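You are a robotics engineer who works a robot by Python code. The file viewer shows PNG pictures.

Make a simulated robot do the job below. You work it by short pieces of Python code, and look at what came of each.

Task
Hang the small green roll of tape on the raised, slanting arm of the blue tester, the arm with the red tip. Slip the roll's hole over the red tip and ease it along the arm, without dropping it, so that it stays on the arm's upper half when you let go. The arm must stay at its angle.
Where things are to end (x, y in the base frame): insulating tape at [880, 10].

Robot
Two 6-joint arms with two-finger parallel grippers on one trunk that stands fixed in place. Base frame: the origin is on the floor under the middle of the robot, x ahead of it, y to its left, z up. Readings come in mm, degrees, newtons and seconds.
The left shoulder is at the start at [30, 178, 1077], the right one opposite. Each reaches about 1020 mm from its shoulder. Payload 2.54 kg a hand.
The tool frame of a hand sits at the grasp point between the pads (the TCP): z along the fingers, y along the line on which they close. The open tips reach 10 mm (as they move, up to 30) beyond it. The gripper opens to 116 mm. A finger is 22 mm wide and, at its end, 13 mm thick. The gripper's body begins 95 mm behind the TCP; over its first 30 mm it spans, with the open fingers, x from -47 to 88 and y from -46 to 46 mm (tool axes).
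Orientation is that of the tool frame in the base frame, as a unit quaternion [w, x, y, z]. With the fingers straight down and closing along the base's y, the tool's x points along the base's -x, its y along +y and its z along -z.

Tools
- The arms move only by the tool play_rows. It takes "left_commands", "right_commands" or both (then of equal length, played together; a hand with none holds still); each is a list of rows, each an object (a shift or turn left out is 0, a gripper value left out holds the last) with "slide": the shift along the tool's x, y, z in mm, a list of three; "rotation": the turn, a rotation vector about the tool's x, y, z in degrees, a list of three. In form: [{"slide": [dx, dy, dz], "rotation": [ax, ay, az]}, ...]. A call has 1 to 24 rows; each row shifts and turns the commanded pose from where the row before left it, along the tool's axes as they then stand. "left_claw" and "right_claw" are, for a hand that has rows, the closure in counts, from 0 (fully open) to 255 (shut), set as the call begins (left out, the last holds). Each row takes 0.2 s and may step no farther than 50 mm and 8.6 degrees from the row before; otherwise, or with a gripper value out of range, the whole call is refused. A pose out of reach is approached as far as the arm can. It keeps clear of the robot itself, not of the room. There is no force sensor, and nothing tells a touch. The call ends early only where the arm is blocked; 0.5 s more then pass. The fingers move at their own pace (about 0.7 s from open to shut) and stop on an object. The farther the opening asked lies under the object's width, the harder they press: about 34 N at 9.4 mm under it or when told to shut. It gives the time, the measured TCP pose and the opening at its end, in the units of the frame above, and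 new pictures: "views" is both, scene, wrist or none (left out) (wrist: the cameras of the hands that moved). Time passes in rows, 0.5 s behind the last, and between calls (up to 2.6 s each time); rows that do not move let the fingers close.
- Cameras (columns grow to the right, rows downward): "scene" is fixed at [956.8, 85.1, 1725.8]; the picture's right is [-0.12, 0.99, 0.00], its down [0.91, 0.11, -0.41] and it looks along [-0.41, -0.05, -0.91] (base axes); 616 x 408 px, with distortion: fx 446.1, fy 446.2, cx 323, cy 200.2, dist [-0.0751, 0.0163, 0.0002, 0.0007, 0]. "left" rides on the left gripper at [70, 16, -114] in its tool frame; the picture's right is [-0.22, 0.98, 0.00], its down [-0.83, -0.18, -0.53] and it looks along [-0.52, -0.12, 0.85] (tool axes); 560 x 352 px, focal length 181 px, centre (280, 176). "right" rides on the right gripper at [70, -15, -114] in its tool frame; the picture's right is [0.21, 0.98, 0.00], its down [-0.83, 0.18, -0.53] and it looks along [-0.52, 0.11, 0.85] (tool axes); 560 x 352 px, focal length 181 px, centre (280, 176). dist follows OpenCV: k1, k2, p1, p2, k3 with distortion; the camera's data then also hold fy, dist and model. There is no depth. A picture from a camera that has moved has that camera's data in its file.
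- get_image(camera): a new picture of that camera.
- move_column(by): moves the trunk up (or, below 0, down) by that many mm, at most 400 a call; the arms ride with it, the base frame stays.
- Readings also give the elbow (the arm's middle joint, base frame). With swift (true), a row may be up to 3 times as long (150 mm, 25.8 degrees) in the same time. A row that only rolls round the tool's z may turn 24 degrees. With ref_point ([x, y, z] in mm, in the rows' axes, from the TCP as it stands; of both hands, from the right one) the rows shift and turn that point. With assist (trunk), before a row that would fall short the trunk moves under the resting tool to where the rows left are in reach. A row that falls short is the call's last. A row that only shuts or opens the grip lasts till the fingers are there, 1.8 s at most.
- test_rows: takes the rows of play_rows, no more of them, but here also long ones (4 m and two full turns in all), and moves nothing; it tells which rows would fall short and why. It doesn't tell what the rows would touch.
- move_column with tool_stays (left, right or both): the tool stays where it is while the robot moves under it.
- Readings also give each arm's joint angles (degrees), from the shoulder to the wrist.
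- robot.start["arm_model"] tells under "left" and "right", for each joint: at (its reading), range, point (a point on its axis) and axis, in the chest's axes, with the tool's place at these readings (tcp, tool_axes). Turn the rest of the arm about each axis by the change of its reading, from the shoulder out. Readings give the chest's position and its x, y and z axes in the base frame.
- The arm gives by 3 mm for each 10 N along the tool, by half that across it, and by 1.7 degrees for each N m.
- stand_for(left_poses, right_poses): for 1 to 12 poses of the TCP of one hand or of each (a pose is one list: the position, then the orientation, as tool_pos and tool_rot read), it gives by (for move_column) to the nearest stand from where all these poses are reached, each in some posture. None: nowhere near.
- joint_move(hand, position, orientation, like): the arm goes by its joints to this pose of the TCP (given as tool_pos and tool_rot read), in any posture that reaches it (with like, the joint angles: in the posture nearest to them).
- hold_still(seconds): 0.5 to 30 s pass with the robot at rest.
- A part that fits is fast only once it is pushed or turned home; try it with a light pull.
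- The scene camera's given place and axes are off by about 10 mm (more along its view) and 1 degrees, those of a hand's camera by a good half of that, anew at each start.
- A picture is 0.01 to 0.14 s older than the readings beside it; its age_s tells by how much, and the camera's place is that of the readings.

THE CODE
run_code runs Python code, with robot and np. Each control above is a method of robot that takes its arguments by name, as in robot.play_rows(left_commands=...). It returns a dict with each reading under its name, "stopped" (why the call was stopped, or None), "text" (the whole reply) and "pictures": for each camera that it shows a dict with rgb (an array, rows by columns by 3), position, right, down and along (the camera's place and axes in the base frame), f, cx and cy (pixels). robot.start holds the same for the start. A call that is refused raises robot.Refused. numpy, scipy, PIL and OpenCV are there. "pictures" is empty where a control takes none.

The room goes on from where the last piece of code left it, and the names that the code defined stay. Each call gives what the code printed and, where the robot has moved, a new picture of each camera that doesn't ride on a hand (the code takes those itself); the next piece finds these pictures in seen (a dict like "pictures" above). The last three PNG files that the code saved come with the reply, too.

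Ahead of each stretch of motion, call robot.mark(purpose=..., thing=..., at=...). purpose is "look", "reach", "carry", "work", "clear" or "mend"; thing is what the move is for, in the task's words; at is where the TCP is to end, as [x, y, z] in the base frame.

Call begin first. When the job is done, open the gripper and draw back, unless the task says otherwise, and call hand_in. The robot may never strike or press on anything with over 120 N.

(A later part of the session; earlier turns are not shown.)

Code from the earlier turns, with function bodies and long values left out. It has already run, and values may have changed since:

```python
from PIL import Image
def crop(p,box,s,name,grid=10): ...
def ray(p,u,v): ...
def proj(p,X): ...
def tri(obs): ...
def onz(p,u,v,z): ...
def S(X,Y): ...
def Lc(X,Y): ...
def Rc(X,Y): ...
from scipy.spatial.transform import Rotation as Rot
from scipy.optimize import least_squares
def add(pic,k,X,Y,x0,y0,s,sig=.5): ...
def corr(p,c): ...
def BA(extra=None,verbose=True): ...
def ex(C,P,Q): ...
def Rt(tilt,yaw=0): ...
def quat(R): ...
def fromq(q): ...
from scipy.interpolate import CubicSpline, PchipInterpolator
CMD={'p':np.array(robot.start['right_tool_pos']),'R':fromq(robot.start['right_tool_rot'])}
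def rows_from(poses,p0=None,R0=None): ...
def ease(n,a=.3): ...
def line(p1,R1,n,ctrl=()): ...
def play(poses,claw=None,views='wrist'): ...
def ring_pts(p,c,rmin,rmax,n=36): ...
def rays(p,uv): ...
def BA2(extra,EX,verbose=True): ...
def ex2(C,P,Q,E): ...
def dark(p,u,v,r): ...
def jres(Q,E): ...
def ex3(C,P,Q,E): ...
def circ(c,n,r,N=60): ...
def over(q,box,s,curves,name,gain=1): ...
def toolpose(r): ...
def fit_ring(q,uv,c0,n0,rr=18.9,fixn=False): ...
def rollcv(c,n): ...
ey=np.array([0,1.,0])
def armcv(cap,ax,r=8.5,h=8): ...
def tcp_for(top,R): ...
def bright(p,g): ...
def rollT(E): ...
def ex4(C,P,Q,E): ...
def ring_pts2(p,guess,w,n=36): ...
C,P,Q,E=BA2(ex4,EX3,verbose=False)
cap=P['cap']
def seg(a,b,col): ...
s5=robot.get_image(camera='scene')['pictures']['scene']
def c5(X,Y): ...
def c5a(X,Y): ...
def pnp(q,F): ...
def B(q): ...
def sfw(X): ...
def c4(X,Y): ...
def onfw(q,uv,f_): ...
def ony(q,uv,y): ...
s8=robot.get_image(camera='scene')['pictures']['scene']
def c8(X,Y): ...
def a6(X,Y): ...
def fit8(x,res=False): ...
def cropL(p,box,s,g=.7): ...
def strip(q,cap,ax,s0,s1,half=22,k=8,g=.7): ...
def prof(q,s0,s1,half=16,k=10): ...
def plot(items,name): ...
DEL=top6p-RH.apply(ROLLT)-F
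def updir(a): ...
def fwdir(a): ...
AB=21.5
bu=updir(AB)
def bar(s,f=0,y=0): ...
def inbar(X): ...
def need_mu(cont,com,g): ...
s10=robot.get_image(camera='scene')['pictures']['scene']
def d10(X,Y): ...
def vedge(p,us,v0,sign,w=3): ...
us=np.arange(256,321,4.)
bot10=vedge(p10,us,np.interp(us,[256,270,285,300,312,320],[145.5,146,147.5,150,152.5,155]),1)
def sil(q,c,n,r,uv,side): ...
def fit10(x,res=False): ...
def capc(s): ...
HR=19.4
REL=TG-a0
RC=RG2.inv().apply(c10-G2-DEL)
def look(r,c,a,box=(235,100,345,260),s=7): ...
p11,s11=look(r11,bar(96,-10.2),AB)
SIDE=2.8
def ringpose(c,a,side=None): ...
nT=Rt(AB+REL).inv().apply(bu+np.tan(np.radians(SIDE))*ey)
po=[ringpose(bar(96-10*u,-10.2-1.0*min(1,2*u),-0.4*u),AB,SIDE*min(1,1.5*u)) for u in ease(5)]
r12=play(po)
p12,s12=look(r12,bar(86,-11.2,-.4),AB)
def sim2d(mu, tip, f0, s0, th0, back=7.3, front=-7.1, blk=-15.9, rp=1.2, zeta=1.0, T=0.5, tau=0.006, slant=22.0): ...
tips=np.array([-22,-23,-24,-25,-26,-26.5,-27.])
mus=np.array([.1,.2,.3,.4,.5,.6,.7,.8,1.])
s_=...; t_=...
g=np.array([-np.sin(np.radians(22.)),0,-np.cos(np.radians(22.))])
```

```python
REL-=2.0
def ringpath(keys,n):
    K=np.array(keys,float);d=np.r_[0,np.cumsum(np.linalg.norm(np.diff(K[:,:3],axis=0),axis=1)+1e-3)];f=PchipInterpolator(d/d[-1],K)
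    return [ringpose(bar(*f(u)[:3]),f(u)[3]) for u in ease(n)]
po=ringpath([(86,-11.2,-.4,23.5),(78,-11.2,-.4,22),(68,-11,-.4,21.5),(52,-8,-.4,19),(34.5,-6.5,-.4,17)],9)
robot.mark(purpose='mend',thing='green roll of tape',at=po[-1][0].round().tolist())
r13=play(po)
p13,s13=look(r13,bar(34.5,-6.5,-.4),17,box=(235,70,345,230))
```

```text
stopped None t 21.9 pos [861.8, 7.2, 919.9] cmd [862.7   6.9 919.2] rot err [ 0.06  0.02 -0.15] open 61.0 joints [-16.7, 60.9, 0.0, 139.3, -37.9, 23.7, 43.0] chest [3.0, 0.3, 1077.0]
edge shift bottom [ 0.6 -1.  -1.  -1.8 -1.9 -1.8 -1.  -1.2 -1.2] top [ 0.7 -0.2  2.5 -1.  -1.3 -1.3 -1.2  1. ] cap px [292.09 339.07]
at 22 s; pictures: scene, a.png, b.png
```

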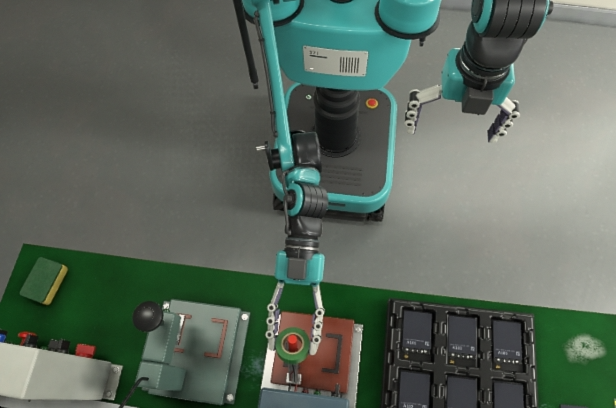

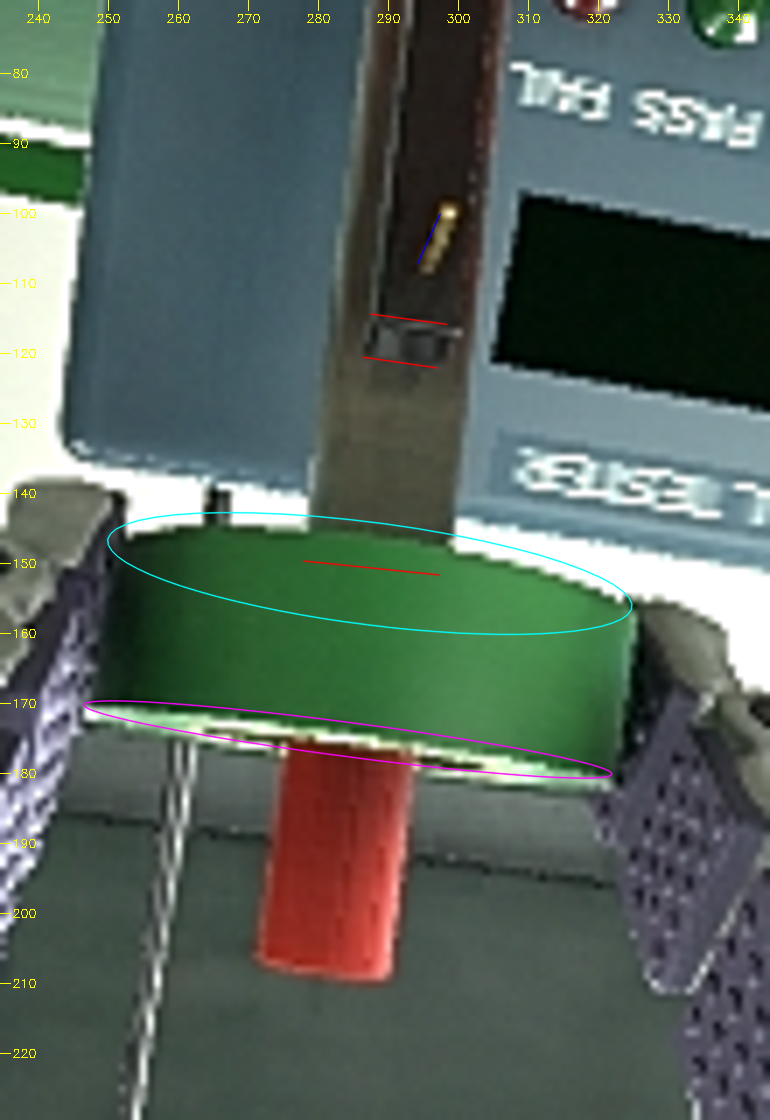

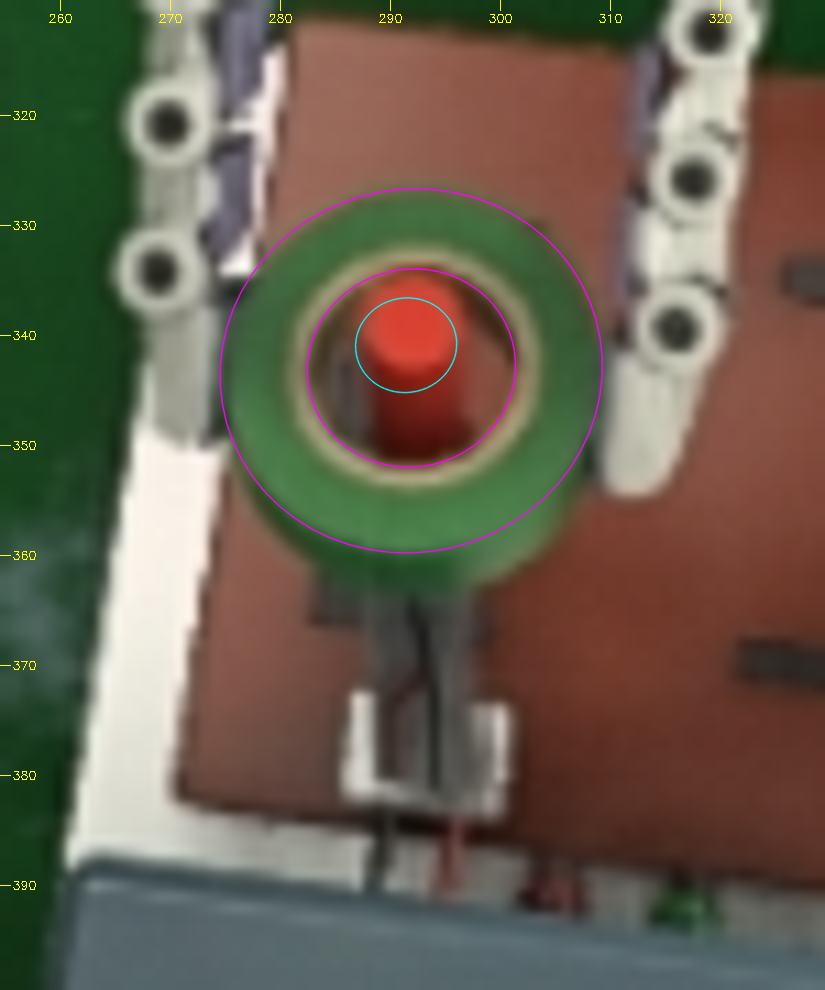

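```python
HG=bar(168)
def defl(X,d): return HG+Rot.from_rotvec(np.radians(-d)*ey).apply(np.array(X)-HG)
def armdefl(sN):
    qs=corr(sN,C[0]);v=capc(sN)[1]-341.24;k=proj(qs,defl(cap,1))[0,1]-proj(qs,cap)[0,1];return v/k
D=armdefl(s13);print('arm deflection',D,[round(armdefl(x),2) for x in(s5,s8,s10,s11,s12)])
for k in('cap','blkO1','blkO2','pintip'):P[k+'_d']=defl(P[k],D)
crop(bright(p13,.7),(265,85,315,160),12,'a.png')
crop(bright(p13,.8),(240,135,335,220),11,'b.png')
```

```text
arm deflection 1.4182569657633772 [np.float64(-0.07), np.float64(1.04), np.float64(0.94), np.float64(1.21), np.float64(1.46)]
at 22 s; pictures: a.png, b.png
```

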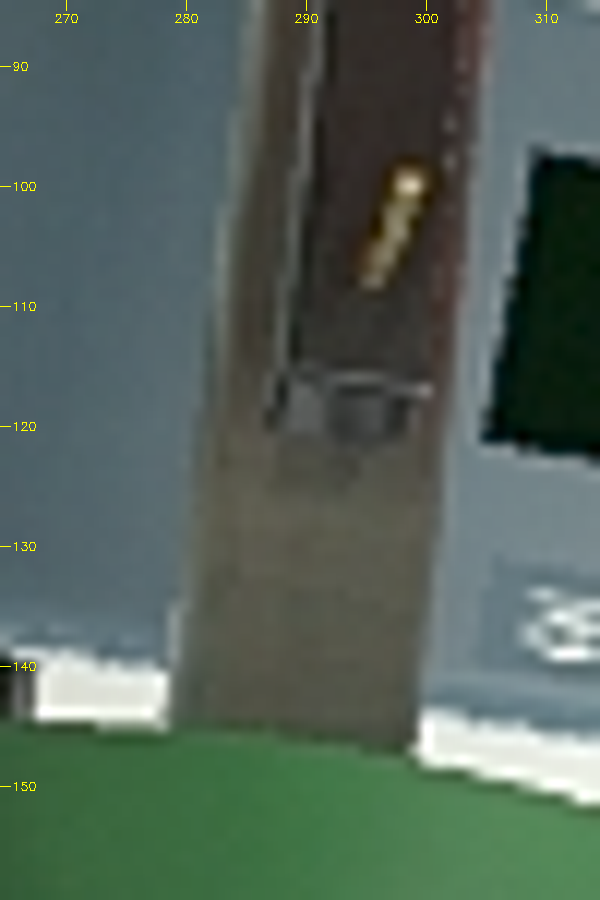

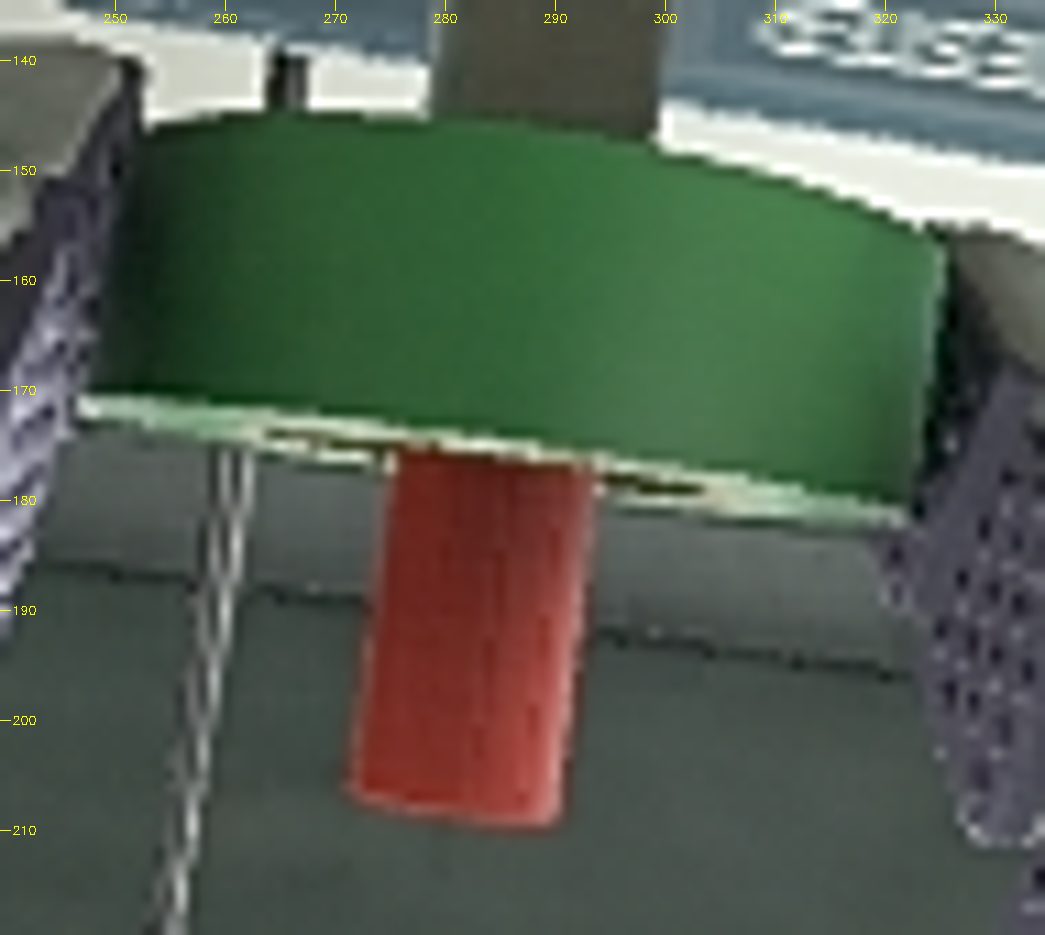

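```python
def a13(X,Y): return (265+X/12-.5,85+Y/12-.5)
def b13(X,Y): return (240+X/11-.5,135+Y/11-.5)
q13=corr(p13,C[2]);gu=updir(16.2+D);gf=fwdir(16.2+D);P['caprim']=P['cap_d']-8*gf-1*ey
qq13=pnp(q13,{'blkO1_d':a13(298,372),'blkO2_d':a13(422,388),'pintip_d':a13(410,180),'caprim':b13(455,818)})
def inarm(X,d=None): return inbar(defl(X,-(D if d is None else d)))
def fitring(qq,sN,c0,a,p):
    n0=updir(a);qs=corr(sN,C[0]);top0=c0+HR/2*n0
    mS=ring_pts2(sN,proj(qs,circ(top0,n0,18.9,37)[:-1]),1.6)
    b_=vedge(p,us[1:],bot10[1:,1]-1.3,1,2.5)
    tp=np.array([b13(X,Y) for X,Y in[(140,397),(230,403),(330,415),(430,428),(530,442),(630,458),(730,474),(830,495)]])
    far=np.array([b13(X,Y) for X,Y in[(200,438),(300,459),(370,470),(620,502),(720,514),(820,524)]])
    def f(x,res=False):
        c=x[:3];n=np.array([x[3],x[4],1]);n/=np.linalg.norm(n)
        if res:return c,n
        cu=proj(qs,circ(c,n,18.9,400));X=circ(c,n,31.2,300);fa=proj(qq,X[(X-c)@(qq['position']-c)<0]);fa=fa[np.argsort(fa[:,0])]
        return np.r_[sil(qq,c,n,31.2,tp,0)/.4,(np.interp(far[:,0],*fa.T)-far[:,1])/.5,sil(qq,c-HR*n,n,31.2,b_,0)/.4,np.sqrt(((mS[:,None]-cu)**2).sum(2).min(1)+1e-4)/.3]
    s=least_squares(f,np.r_[top0,n0[0]/n0[2],0],x_scale=[1,1,1,.03,.03],loss='soft_l1');top,n=f(s.x,True);print('cost',round(s.cost,1))
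    return top,n
top13,n13=fitring(qq13,s13,bar(34.5,-6.5,-.4),17,p13);c13=top13-HR/2*n13
print('centre',inbar(c13),'angle',np.degrees(np.arcsin(-n13[0])).round(1),'side',np.degrees(np.arcsin(n13[1])).round(1))
f13=np.cross(ey,n13);f13/=np.linalg.norm(f13)
for nm,X in(('far top',top13+17*f13),('far bottom',top13+17*f13-HR*n13)):
    d=X-P['cap_d'];print(nm,'arm frame',inarm(X),'gap to grip back',round(d@gf-8,1),'y',round(d[1],1))
# shoulder from the pictures taken from below
for p,dd,F_,ends in((p11,1.21,{'blkO1':(290,641),'blkO2':(374,656),'pintip':(362,587)},[(250,872),(290,876),(325,881)]),(p12,1.46,{'blkO1':(318,571),'blkO2':(398,577)},[(270,797),(310,798),(350,802)])):
    for k in F_:P[k+'_t']=defl(P[k],dd)
    qq=pnp(corr(p,C[2]),{k+'_t':(235+X/7-.5,100+Y/7-.5) for k,(X,Y) in F_.items()})
    for X,Y in ends:
        o,d=ray(qq,235+X/7-.5,100+Y/7-.5);nn=fwdir(AB+dd);pt=o+d*(((defl(bar(46,-4.5),dd)-o)@nn)/(d@nn));print(inarm(pt,dd),end=' ')
    print()
a=crop(bright(p11,.8),(256,212,294,236),20,'a.png',5);b=crop(bright(p12,.8),(260,200,298,224),20,'a.png',5);Image.fromarray(np.vstack([a,b])).save('a.png')
```

```text
pnp [-0.4  -1.83  0.33  0.1  -0.03 -0.08] [-0.8 -0.5  0.1 -0.4  0.2  0.7  0.4 -0.1]
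cost 13.2
centre [35.1 -6.8  0.3] angle 16.8 side -0.6
far top arm frame [27.2 14.5  0.2] gap to grip back 5.6 y -0.4
far bottom arm frame [46.5 12.4  0.3] gap to grip back 5.4 y -0.3
pnp [-0.37 -0.34  0.58  0.05 -0.01  0.01] [ 0.4 -0.7 -0.3 -0.5 -0.1  1. ]
[45.3 -4.5 -3.7] [45.6 -4.5  1.2] [45.6 -4.5  5.5] 
pnp [-1.62 -2.21  0.11  0.1  -0.07  0.01] [-0.  -0.6 -0.2  0.3]
[46.3 -4.5 -5.7] [46.7 -4.5 -0.9] [46.8 -4.5  4.1]
at 22 s; pictures: a.png
```

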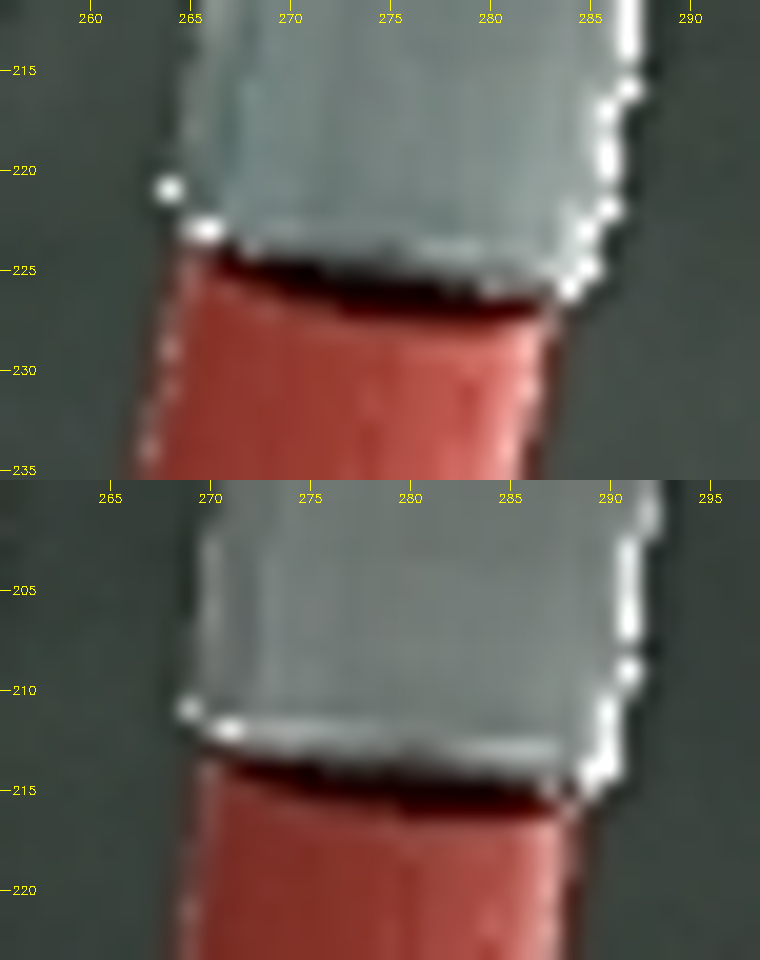

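```python
po=ringpath([(34.5,-6.5,-.4,17),(32.3,-8.5,-.5,17),(31.8,-11.2,-.6,17),(32.6,-12.3,-.6,17),(35.6,-12.6,-.6,17)],7)
robot.mark(purpose='mend',thing='green roll of tape',at=po[-1][0].round().tolist())
r14=play(po)
p14,s14=look(r14,bar(35.6,-12.6,-.6),17,box=(235,70,345,230))
def bedge(p): return vedge(p,us[1:],bot10[1:,1]-1.5,1,4)[:,1]
print((bedge(p14)-bedge(p13)).round(1),'arm',armdefl(s14))
a=crop(bright(p13,.8),(240,135,335,190),11,'c.png');b=crop(bright(p14,.8),(240,135,335,190),11,'c.png');Image.fromarray(np.vstack([a,b])).save('c.png')
```

```text
stopped None t 24.1 pos [856.1, 6.7, 917.1] cmd [857.4   6.7 916. ] rot err [ 0.12  0.02 -0.06] open 61.0 joints [-16.7, 60.8, 0.0, 140.3, -38.1, 23.7, 43.3] chest [3.0, 0.3, 1077.0]
edge shift bottom [ 0.8 -1.  -1.  -1.8 -1.9 -1.9 -1.  -1.2 -1.2] top [ 0.7  1.  -1.4 -1.  -1.3 -1.1 -1.5  0.9] cap px [292.25 338.73]
[ 0.6  0.   0.2  0.  -0.1  0.   0.   0.   0.4 -0.1  0.1  0.  -0.2  0.  -0.1  0. ] arm 1.6404723428875752
at 24 s; pictures: scene, a.png, b.png, c.png
```

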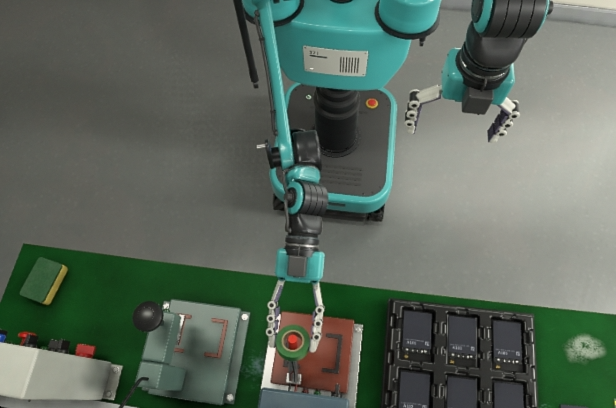

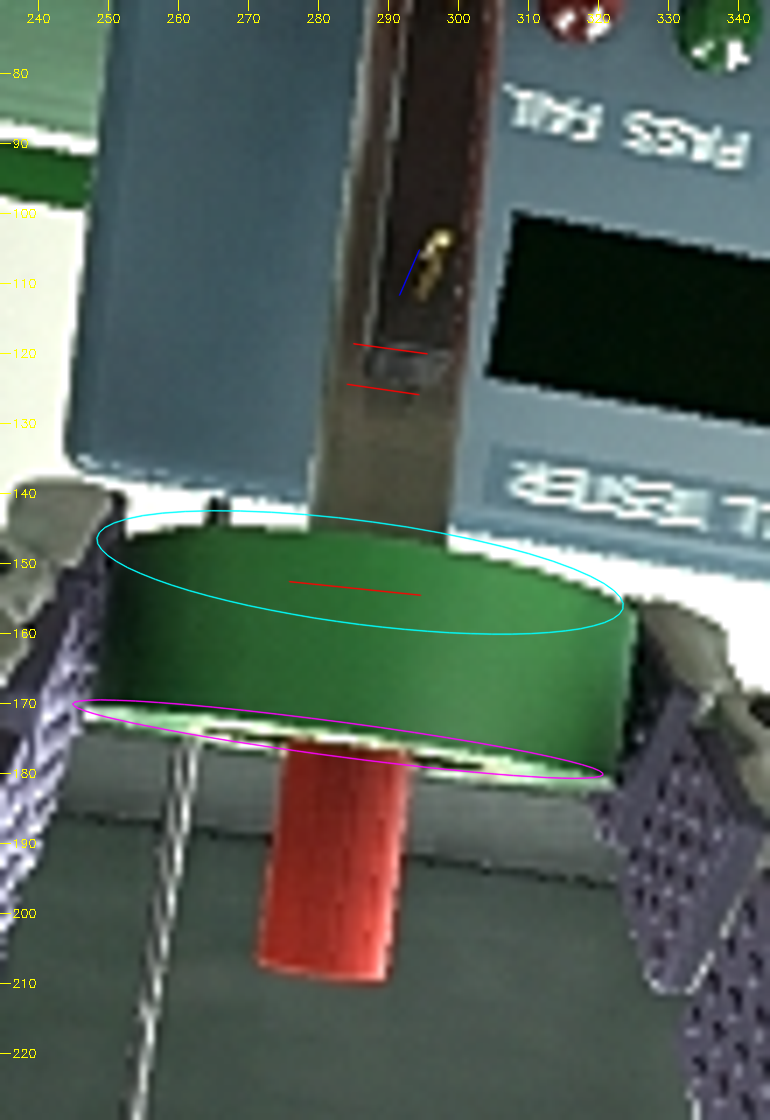

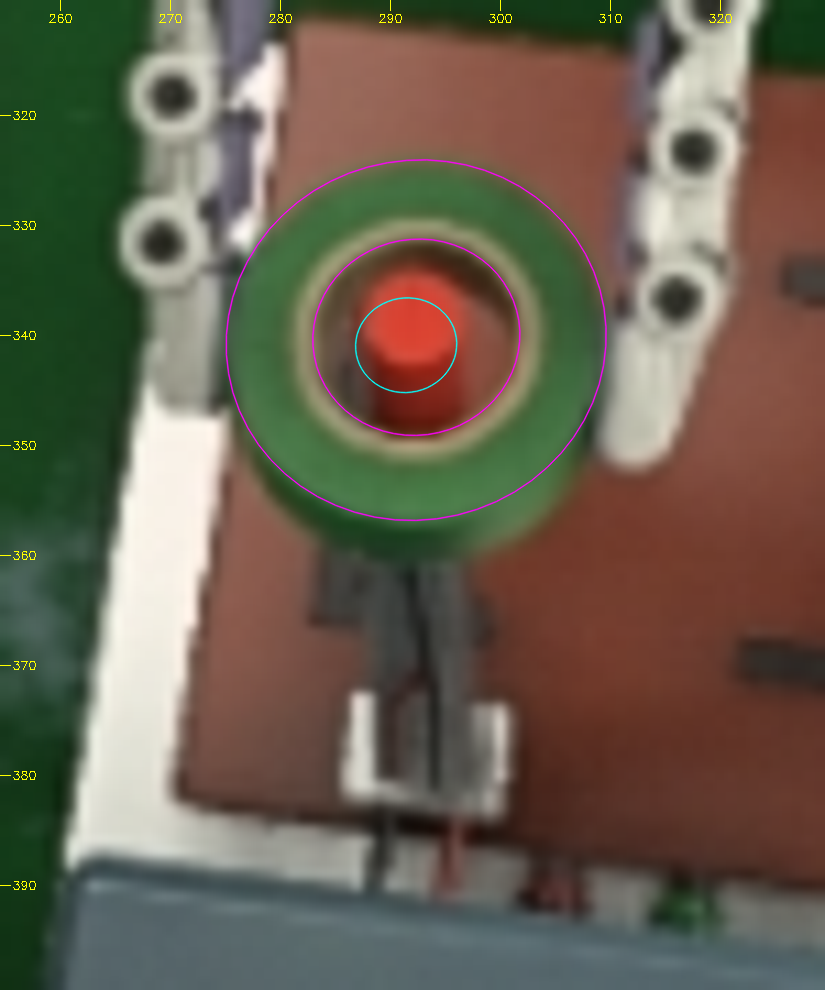

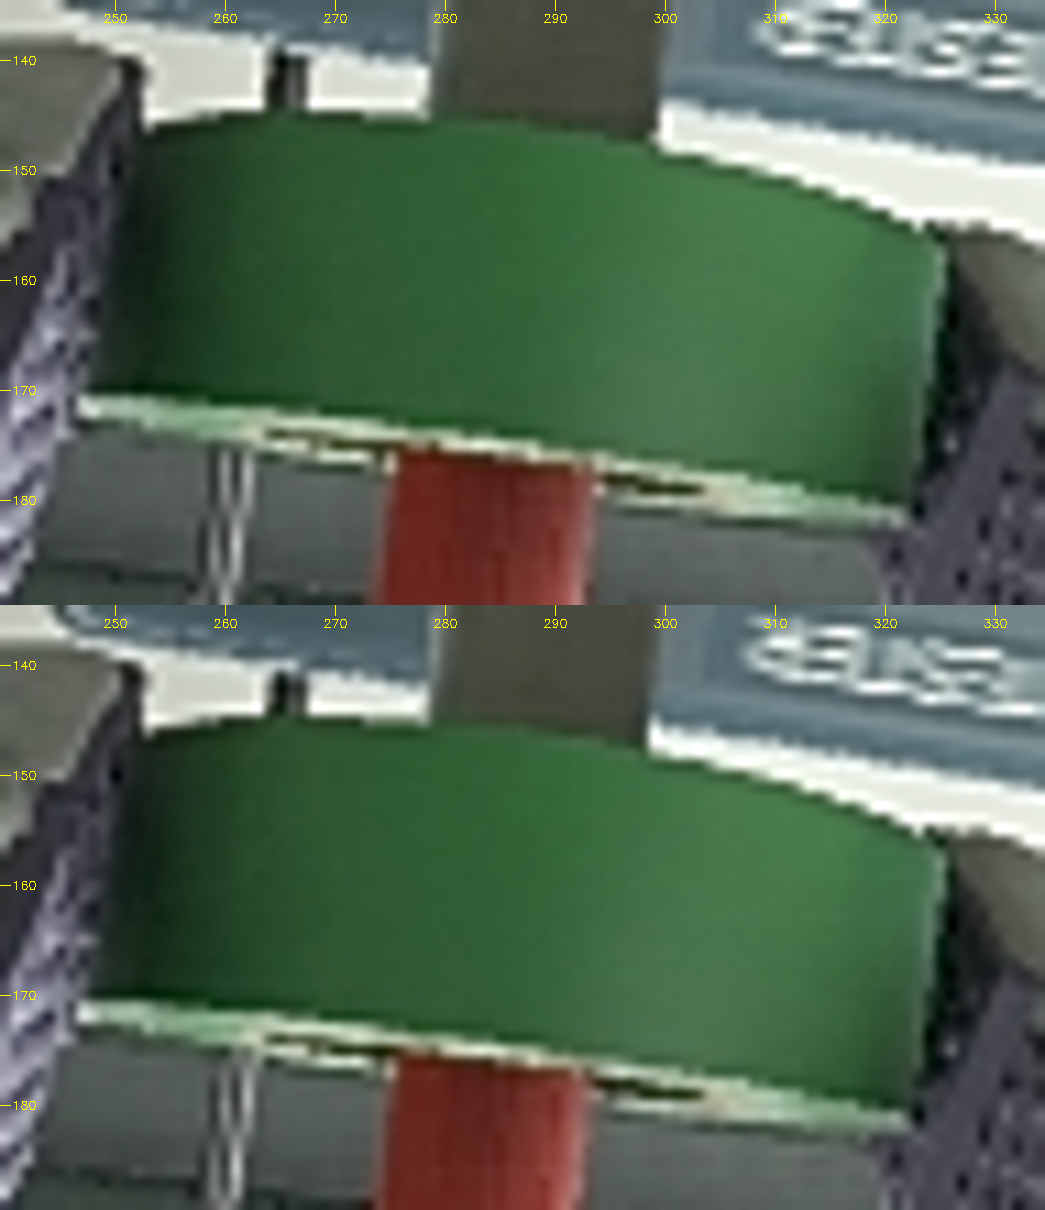

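```python
po=ringpath([(35.6,-12.6,-.6,17),(38.6,-12.7,-.6,17)],2)
robot.mark(purpose='mend',thing='green roll of tape',at=po[-1][0].round().tolist())
r15=play(po)
p15,s15=look(r15,bar(38.6,-12.7,-.6),17,box=(235,70,345,230))
print((bedge(p15)-bedge(p13)).round(1),'arm',armdefl(s15))
a=crop(bright(p14,.8),(240,110,335,220),6,'c.png');b=crop(bright(p15,.8),(240,110,335,220),6,'c.png');Image.fromarray(np.hstack([a,b])).save('c.png')
```

```text
stopped None t 25.1 pos [857.2, 6.2, 914.1] cmd [858.4   6.7 913.2] rot err [ 0.12 -0.14 -0.06] open 61.0 joints [-16.6, 61.2, 0.0, 140.5, -37.9, 23.6, 43.1] chest [3.0, 0.3, 1077.0]
edge shift bottom [ 0.5 -1.1 -1.3 -1.8 -1.9 -1.8 -1.1 -1.1 -1.2] top [ 0.7  1.  -1.3 -1.  -1.2 -1.  -1.3  0.8] cap px [292.32 338.23]
[-0.3 -0.1  0.1 -0.3  0.   0.  -0.1  0.   0.5  0.   0.2 -0.1  0.   0.1 -0.2  0. ] arm 1.96725966218789
at 25 s; pictures: scene, a.png, b.png, c.png
```

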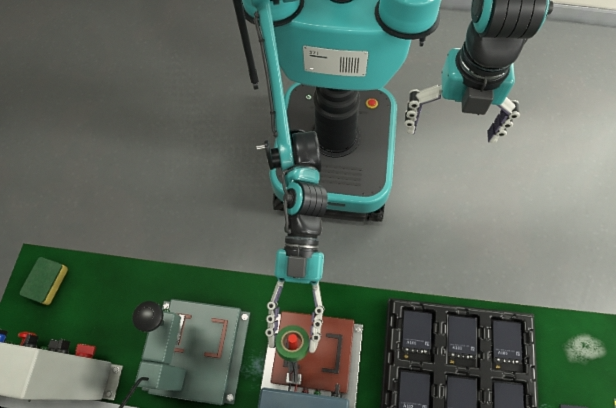

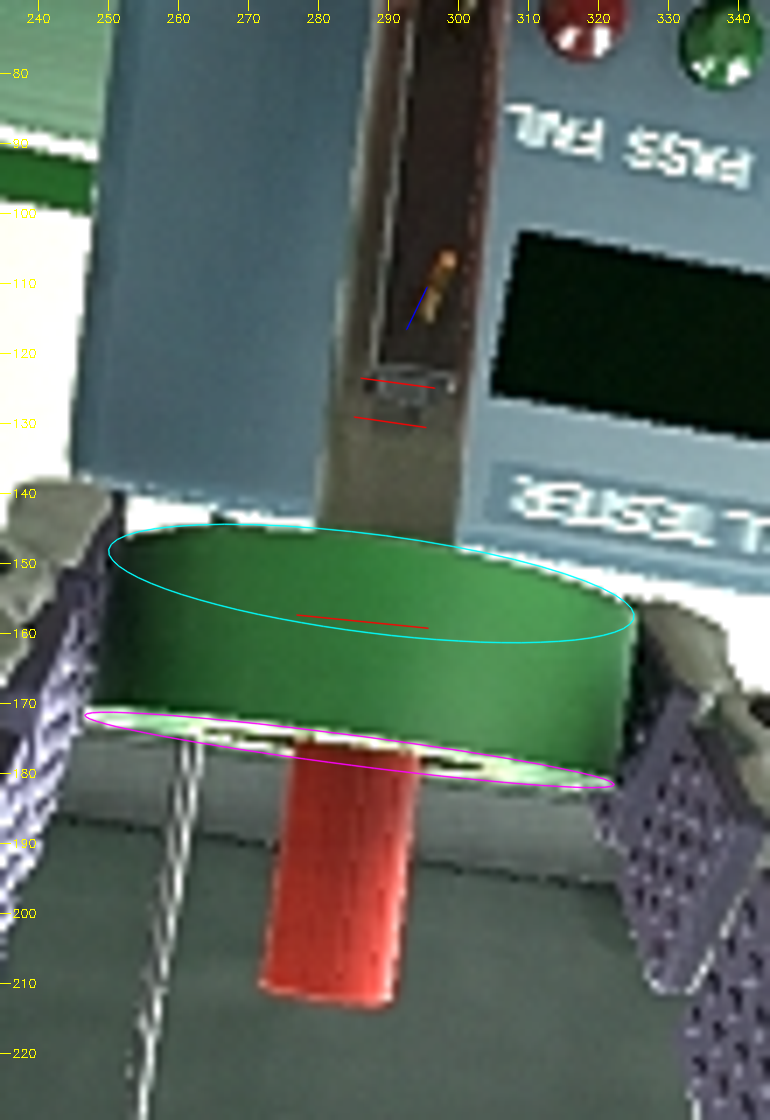

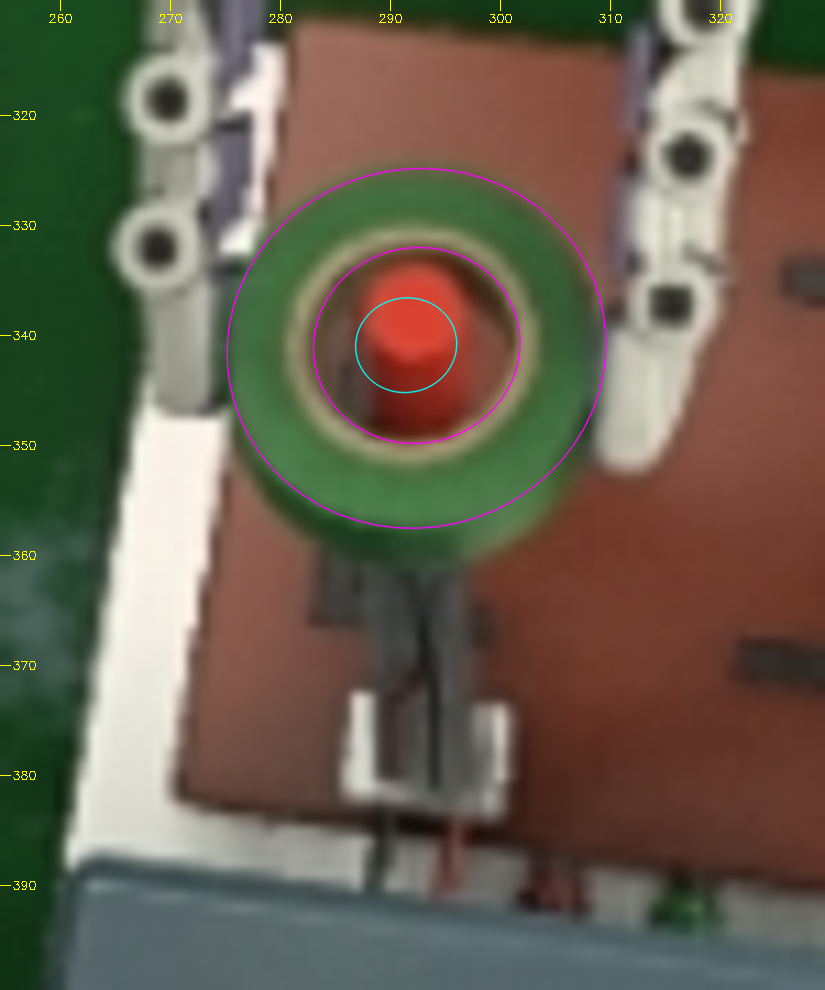

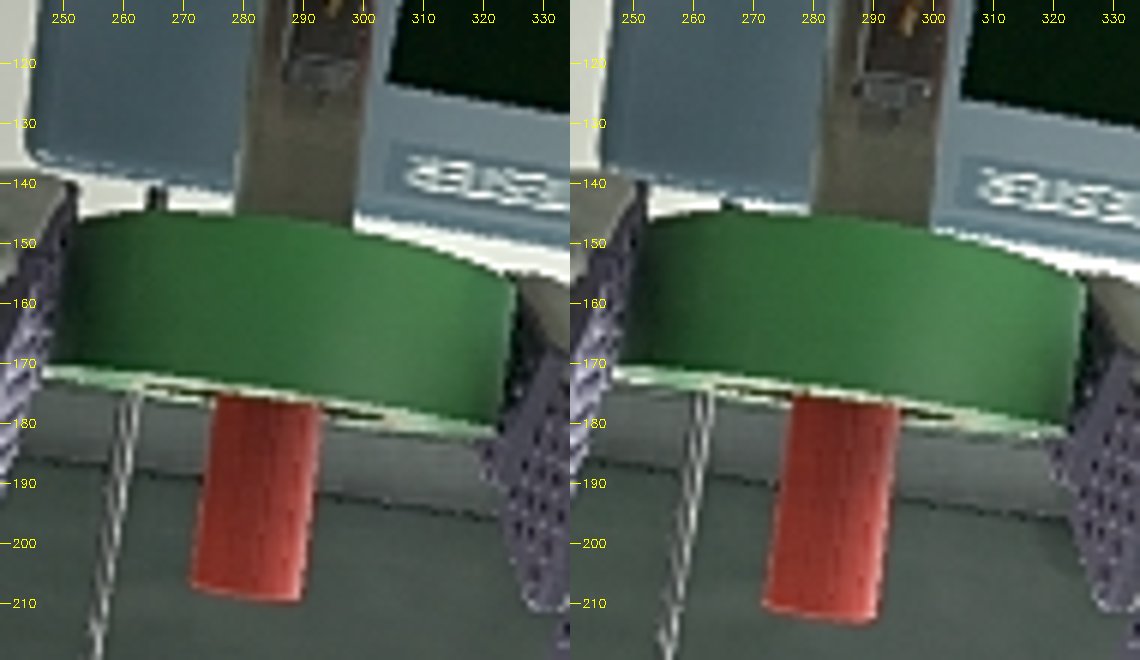

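```python
po=ringpath([(38.6,-12.7,-.6,17),(46,-7,-.5,18.5),(55,-.5,-.3,20.5),(60,4.5,-.3,21.5),(61.5,9.4,-.3,21.7)],8)
robot.mark(purpose='carry',thing='green roll of tape',at=po[-1][0].round().tolist())
r16=play(po)
p16,s16=look(r16,bar(61.5,9.4,-.3),21.7,box=(235,70,345,260),s=6)
print((bedge(p16)-bedge(p13)).round(1),'arm',armdefl(s16))
crop(bright(p16,.6),(265,105,315,160),16,'c.png',5)
```

```text
stopped None t 27.5 pos [884.0, 6.4, 899.2] cmd [887.    7.  898.5] rot err [ 0.24  0.13 -0.16] open 61.0 joints [-16.1, 67.7, 0.0, 139.5, -45.2, 20.1, 49.6] chest [3.0, 0.4, 1077.0]
edge shift bottom [-1.1 -0.9 -1.1 -1.8 -1.9 -1.8 -1.2 -1.3 -0.9] top [ 0.7  1.1  2.5 -1.1 -2.1 -1.8 -1.5  0.9] cap px [291.75 341.45]
[-0.2  0.1 -0.3 -0.1 -1.   0.   0.   0.   0.5  0.   0.2 -0.2 -0.2 -0.1 -0.7  0.3] arm -0.1372506741061189
at 28 s; pictures: scene, a.png, b.png, c.png
```

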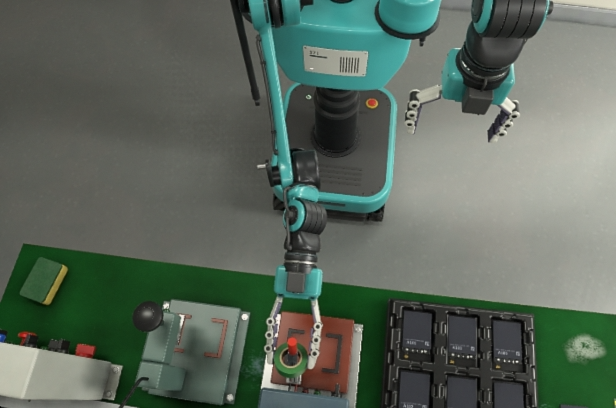

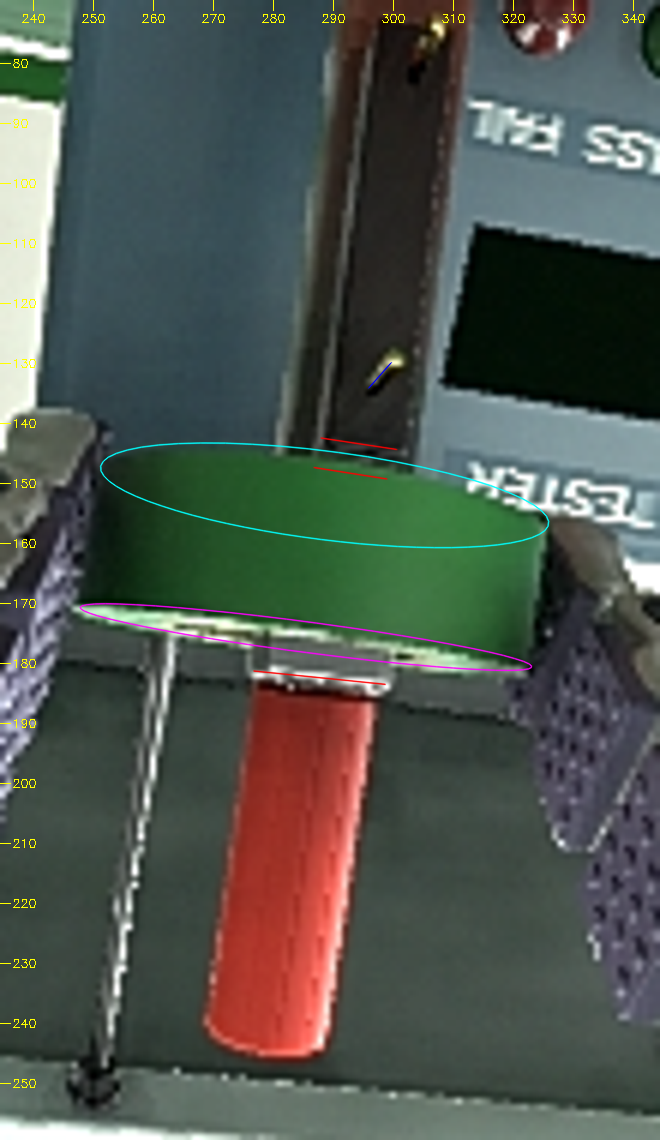

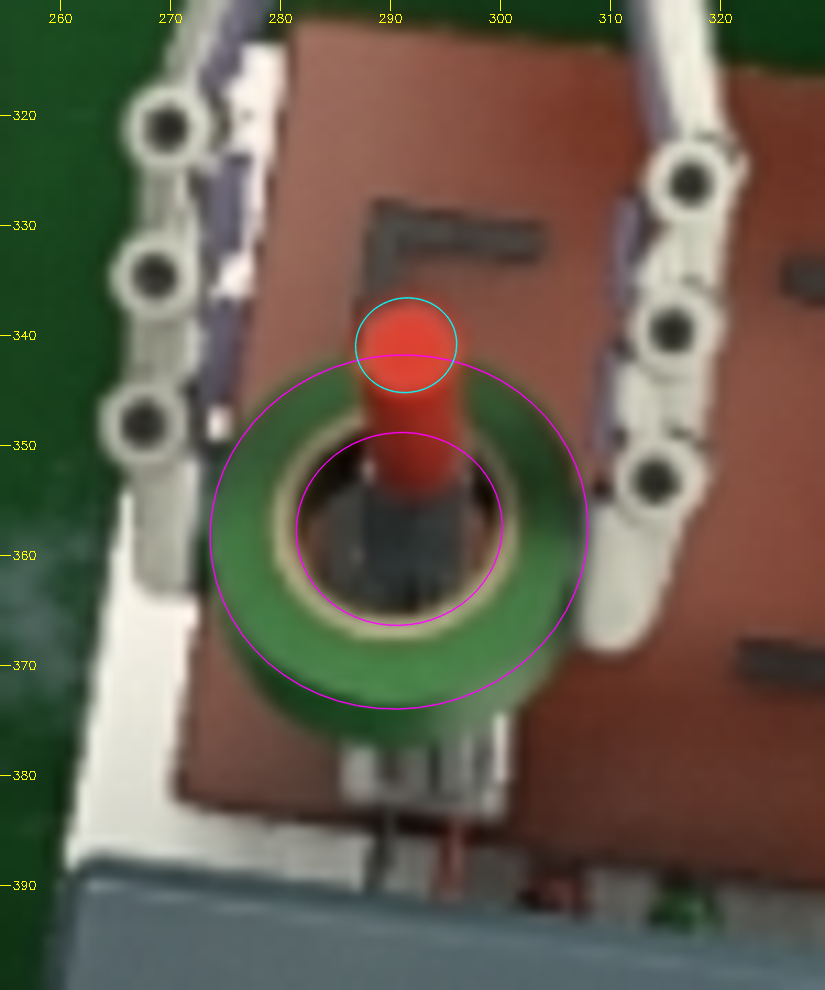

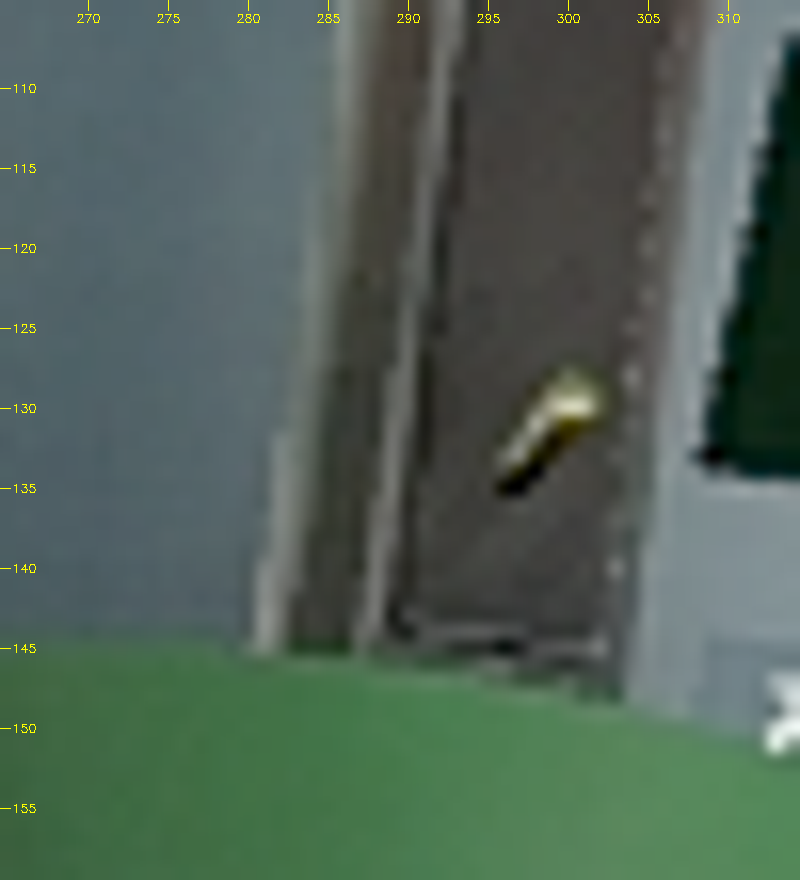

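```python
po=ringpath([(61.5,9.4,-.3,21.7),(63.7,9.3,.8,21.7)],2)
robot.mark(purpose='carry',thing='green roll of tape',at=po[-1][0].round().tolist())
r17=play(po)
p17,s17=look(r17,bar(63.7,9.3,.8),21.7,box=(235,70,345,260),s=6)
print((bedge(p17)-bedge(p13)).round(1),'arm',armdefl(s17))
crop(bright(p17,.6),(265,105,315,160),16,'c.png',5)
```

```text
stopped None t 28.2 pos [886.1, 7.9, 897.5] cmd [887.7   8.1 896.5] rot err [ 0.15  0.13 -0.09] open 61.0 joints [-16.2, 68.2, 0.0, 139.3, -45.4, 20.1, 49.8] chest [3.3, 0.3, 1076.9]
edge shift bottom [-1.  -1.  -1.2 -1.8 -2.  -1.8 -1.2 -1.2 -1.1] top [ 0.7  1.1 -1.2 -1.  -2.2 -2.  -2.1  1. ] cap px [291.69 341.92]
[-0.3  0.  -0.6 -0.2 -0.5  0.  -0.7 -0.1  0.   0.   0.1 -0.2 -0.2  0.   0.1  0.1] arm -0.4444307542484328
at 28 s; pictures: scene, a.png, b.png, c.png
```

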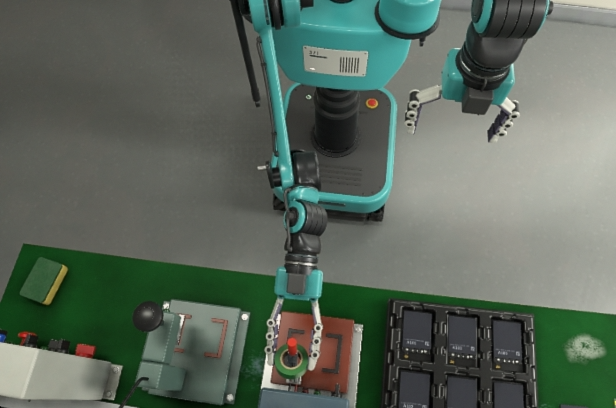

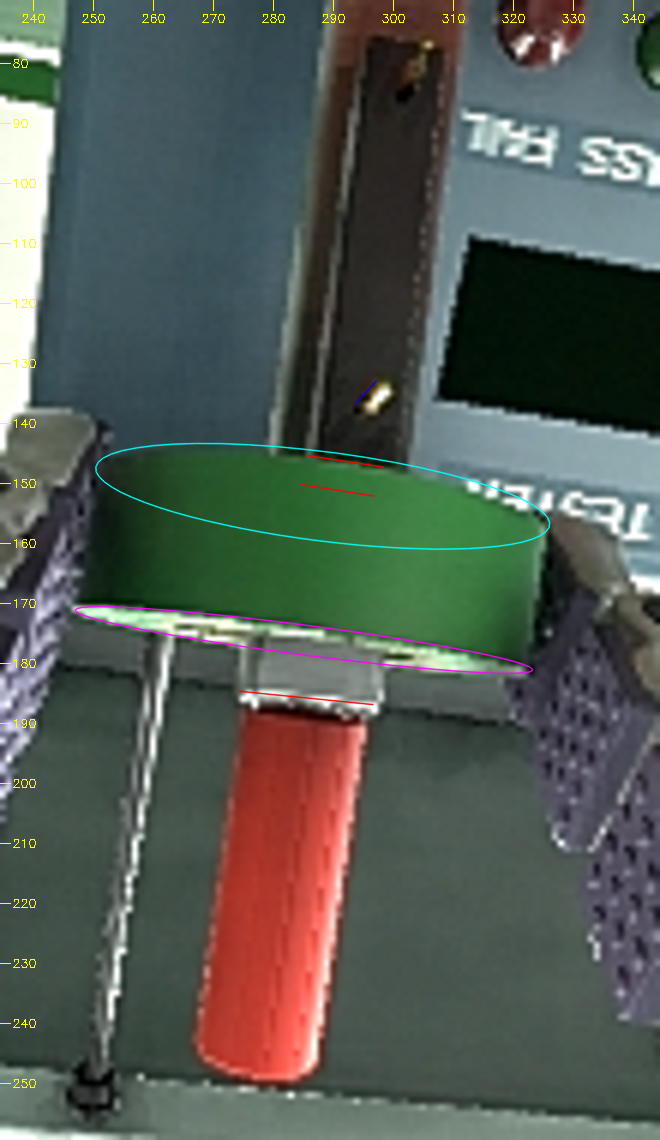

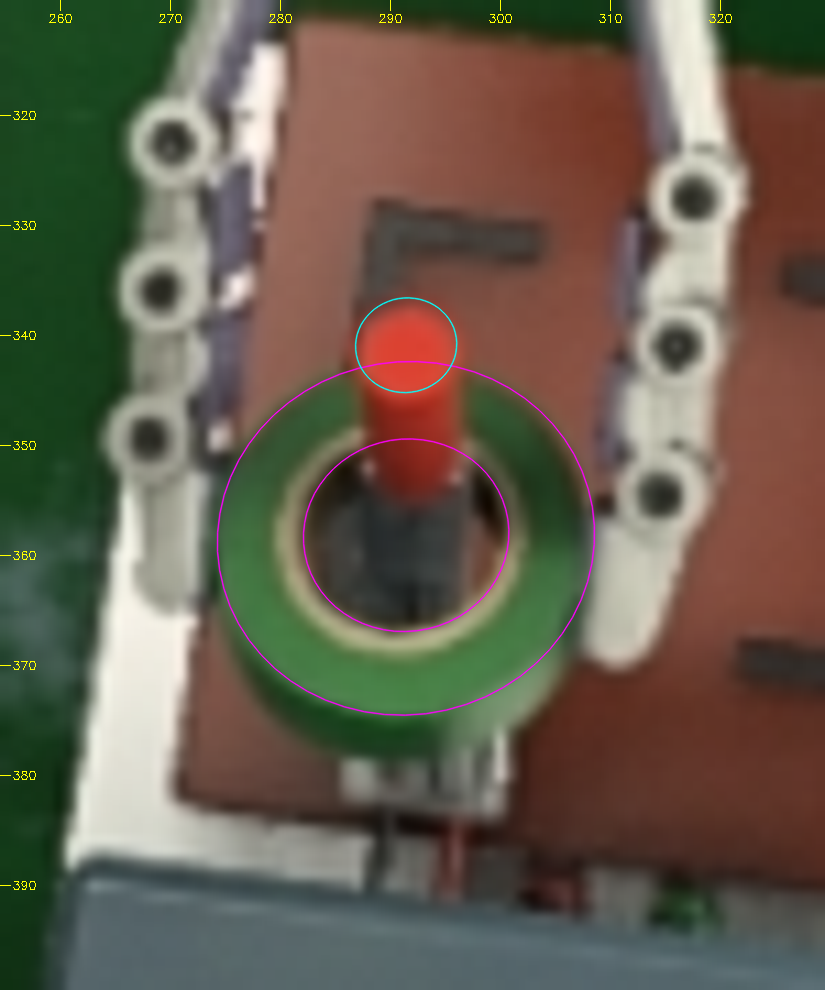

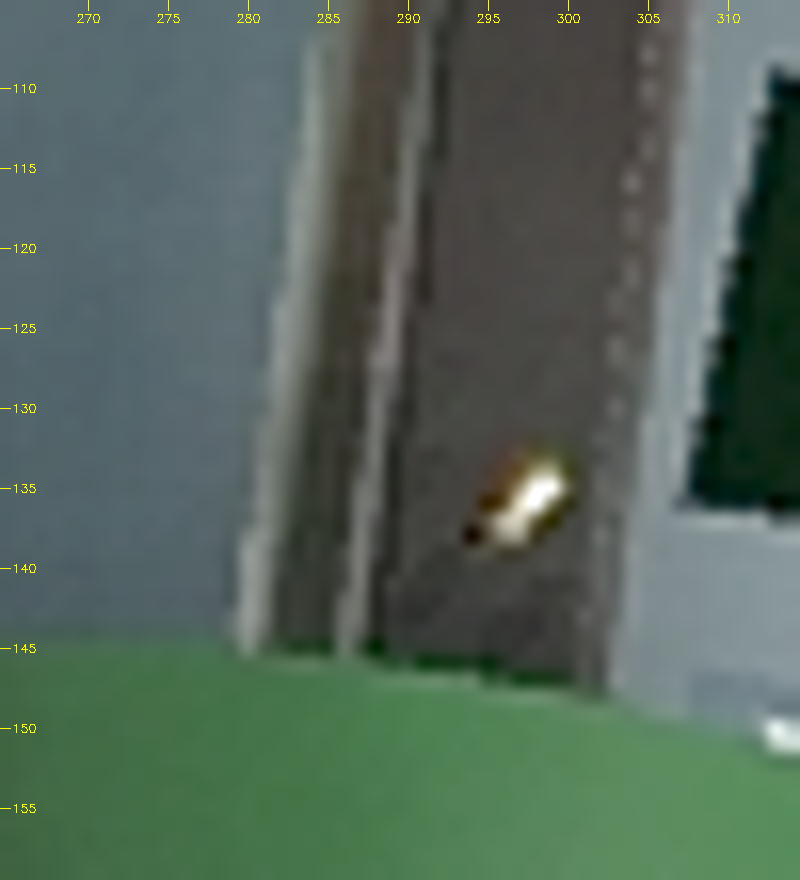

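```python
zh=CMD['R'].apply([0,0,1]);OUT=CMD['p']-140*zh+np.array([0,0,10.])
robot.mark(purpose='clear',thing='green roll of tape',at=OUT.round().tolist())
r18=play([(CMD['p'],CMD['R'])],claw=60)
p18=r18['pictures']['right'];s18=robot.get_image(camera='scene')['pictures']['scene']
print('arm',armdefl(s18))
crop(bright(p18,.7),(215,50,365,260),5,'a.png')
crop(s18,(255,315,330,400),11,'b.png')
l18=robot.get_image(camera='left')['pictures']['left'];crop(bright(l18,.7),(195,200,275,280),10,'c.png')
```

```text
stopped None t 28.9 pos [885.2, 9.0, 897.9] cmd [887.7   8.1 896.5] rot err [ 0.24  0.29 -0.15] open 89.5 joints [-16.2, 68.2, 0.0, 139.2, -45.4, 20.2, 49.7] chest [3.1, 0.3, 1077.0]
arm 0.38560903677439246
at 29 s; pictures: scene, a.png, b.png, c.png
```

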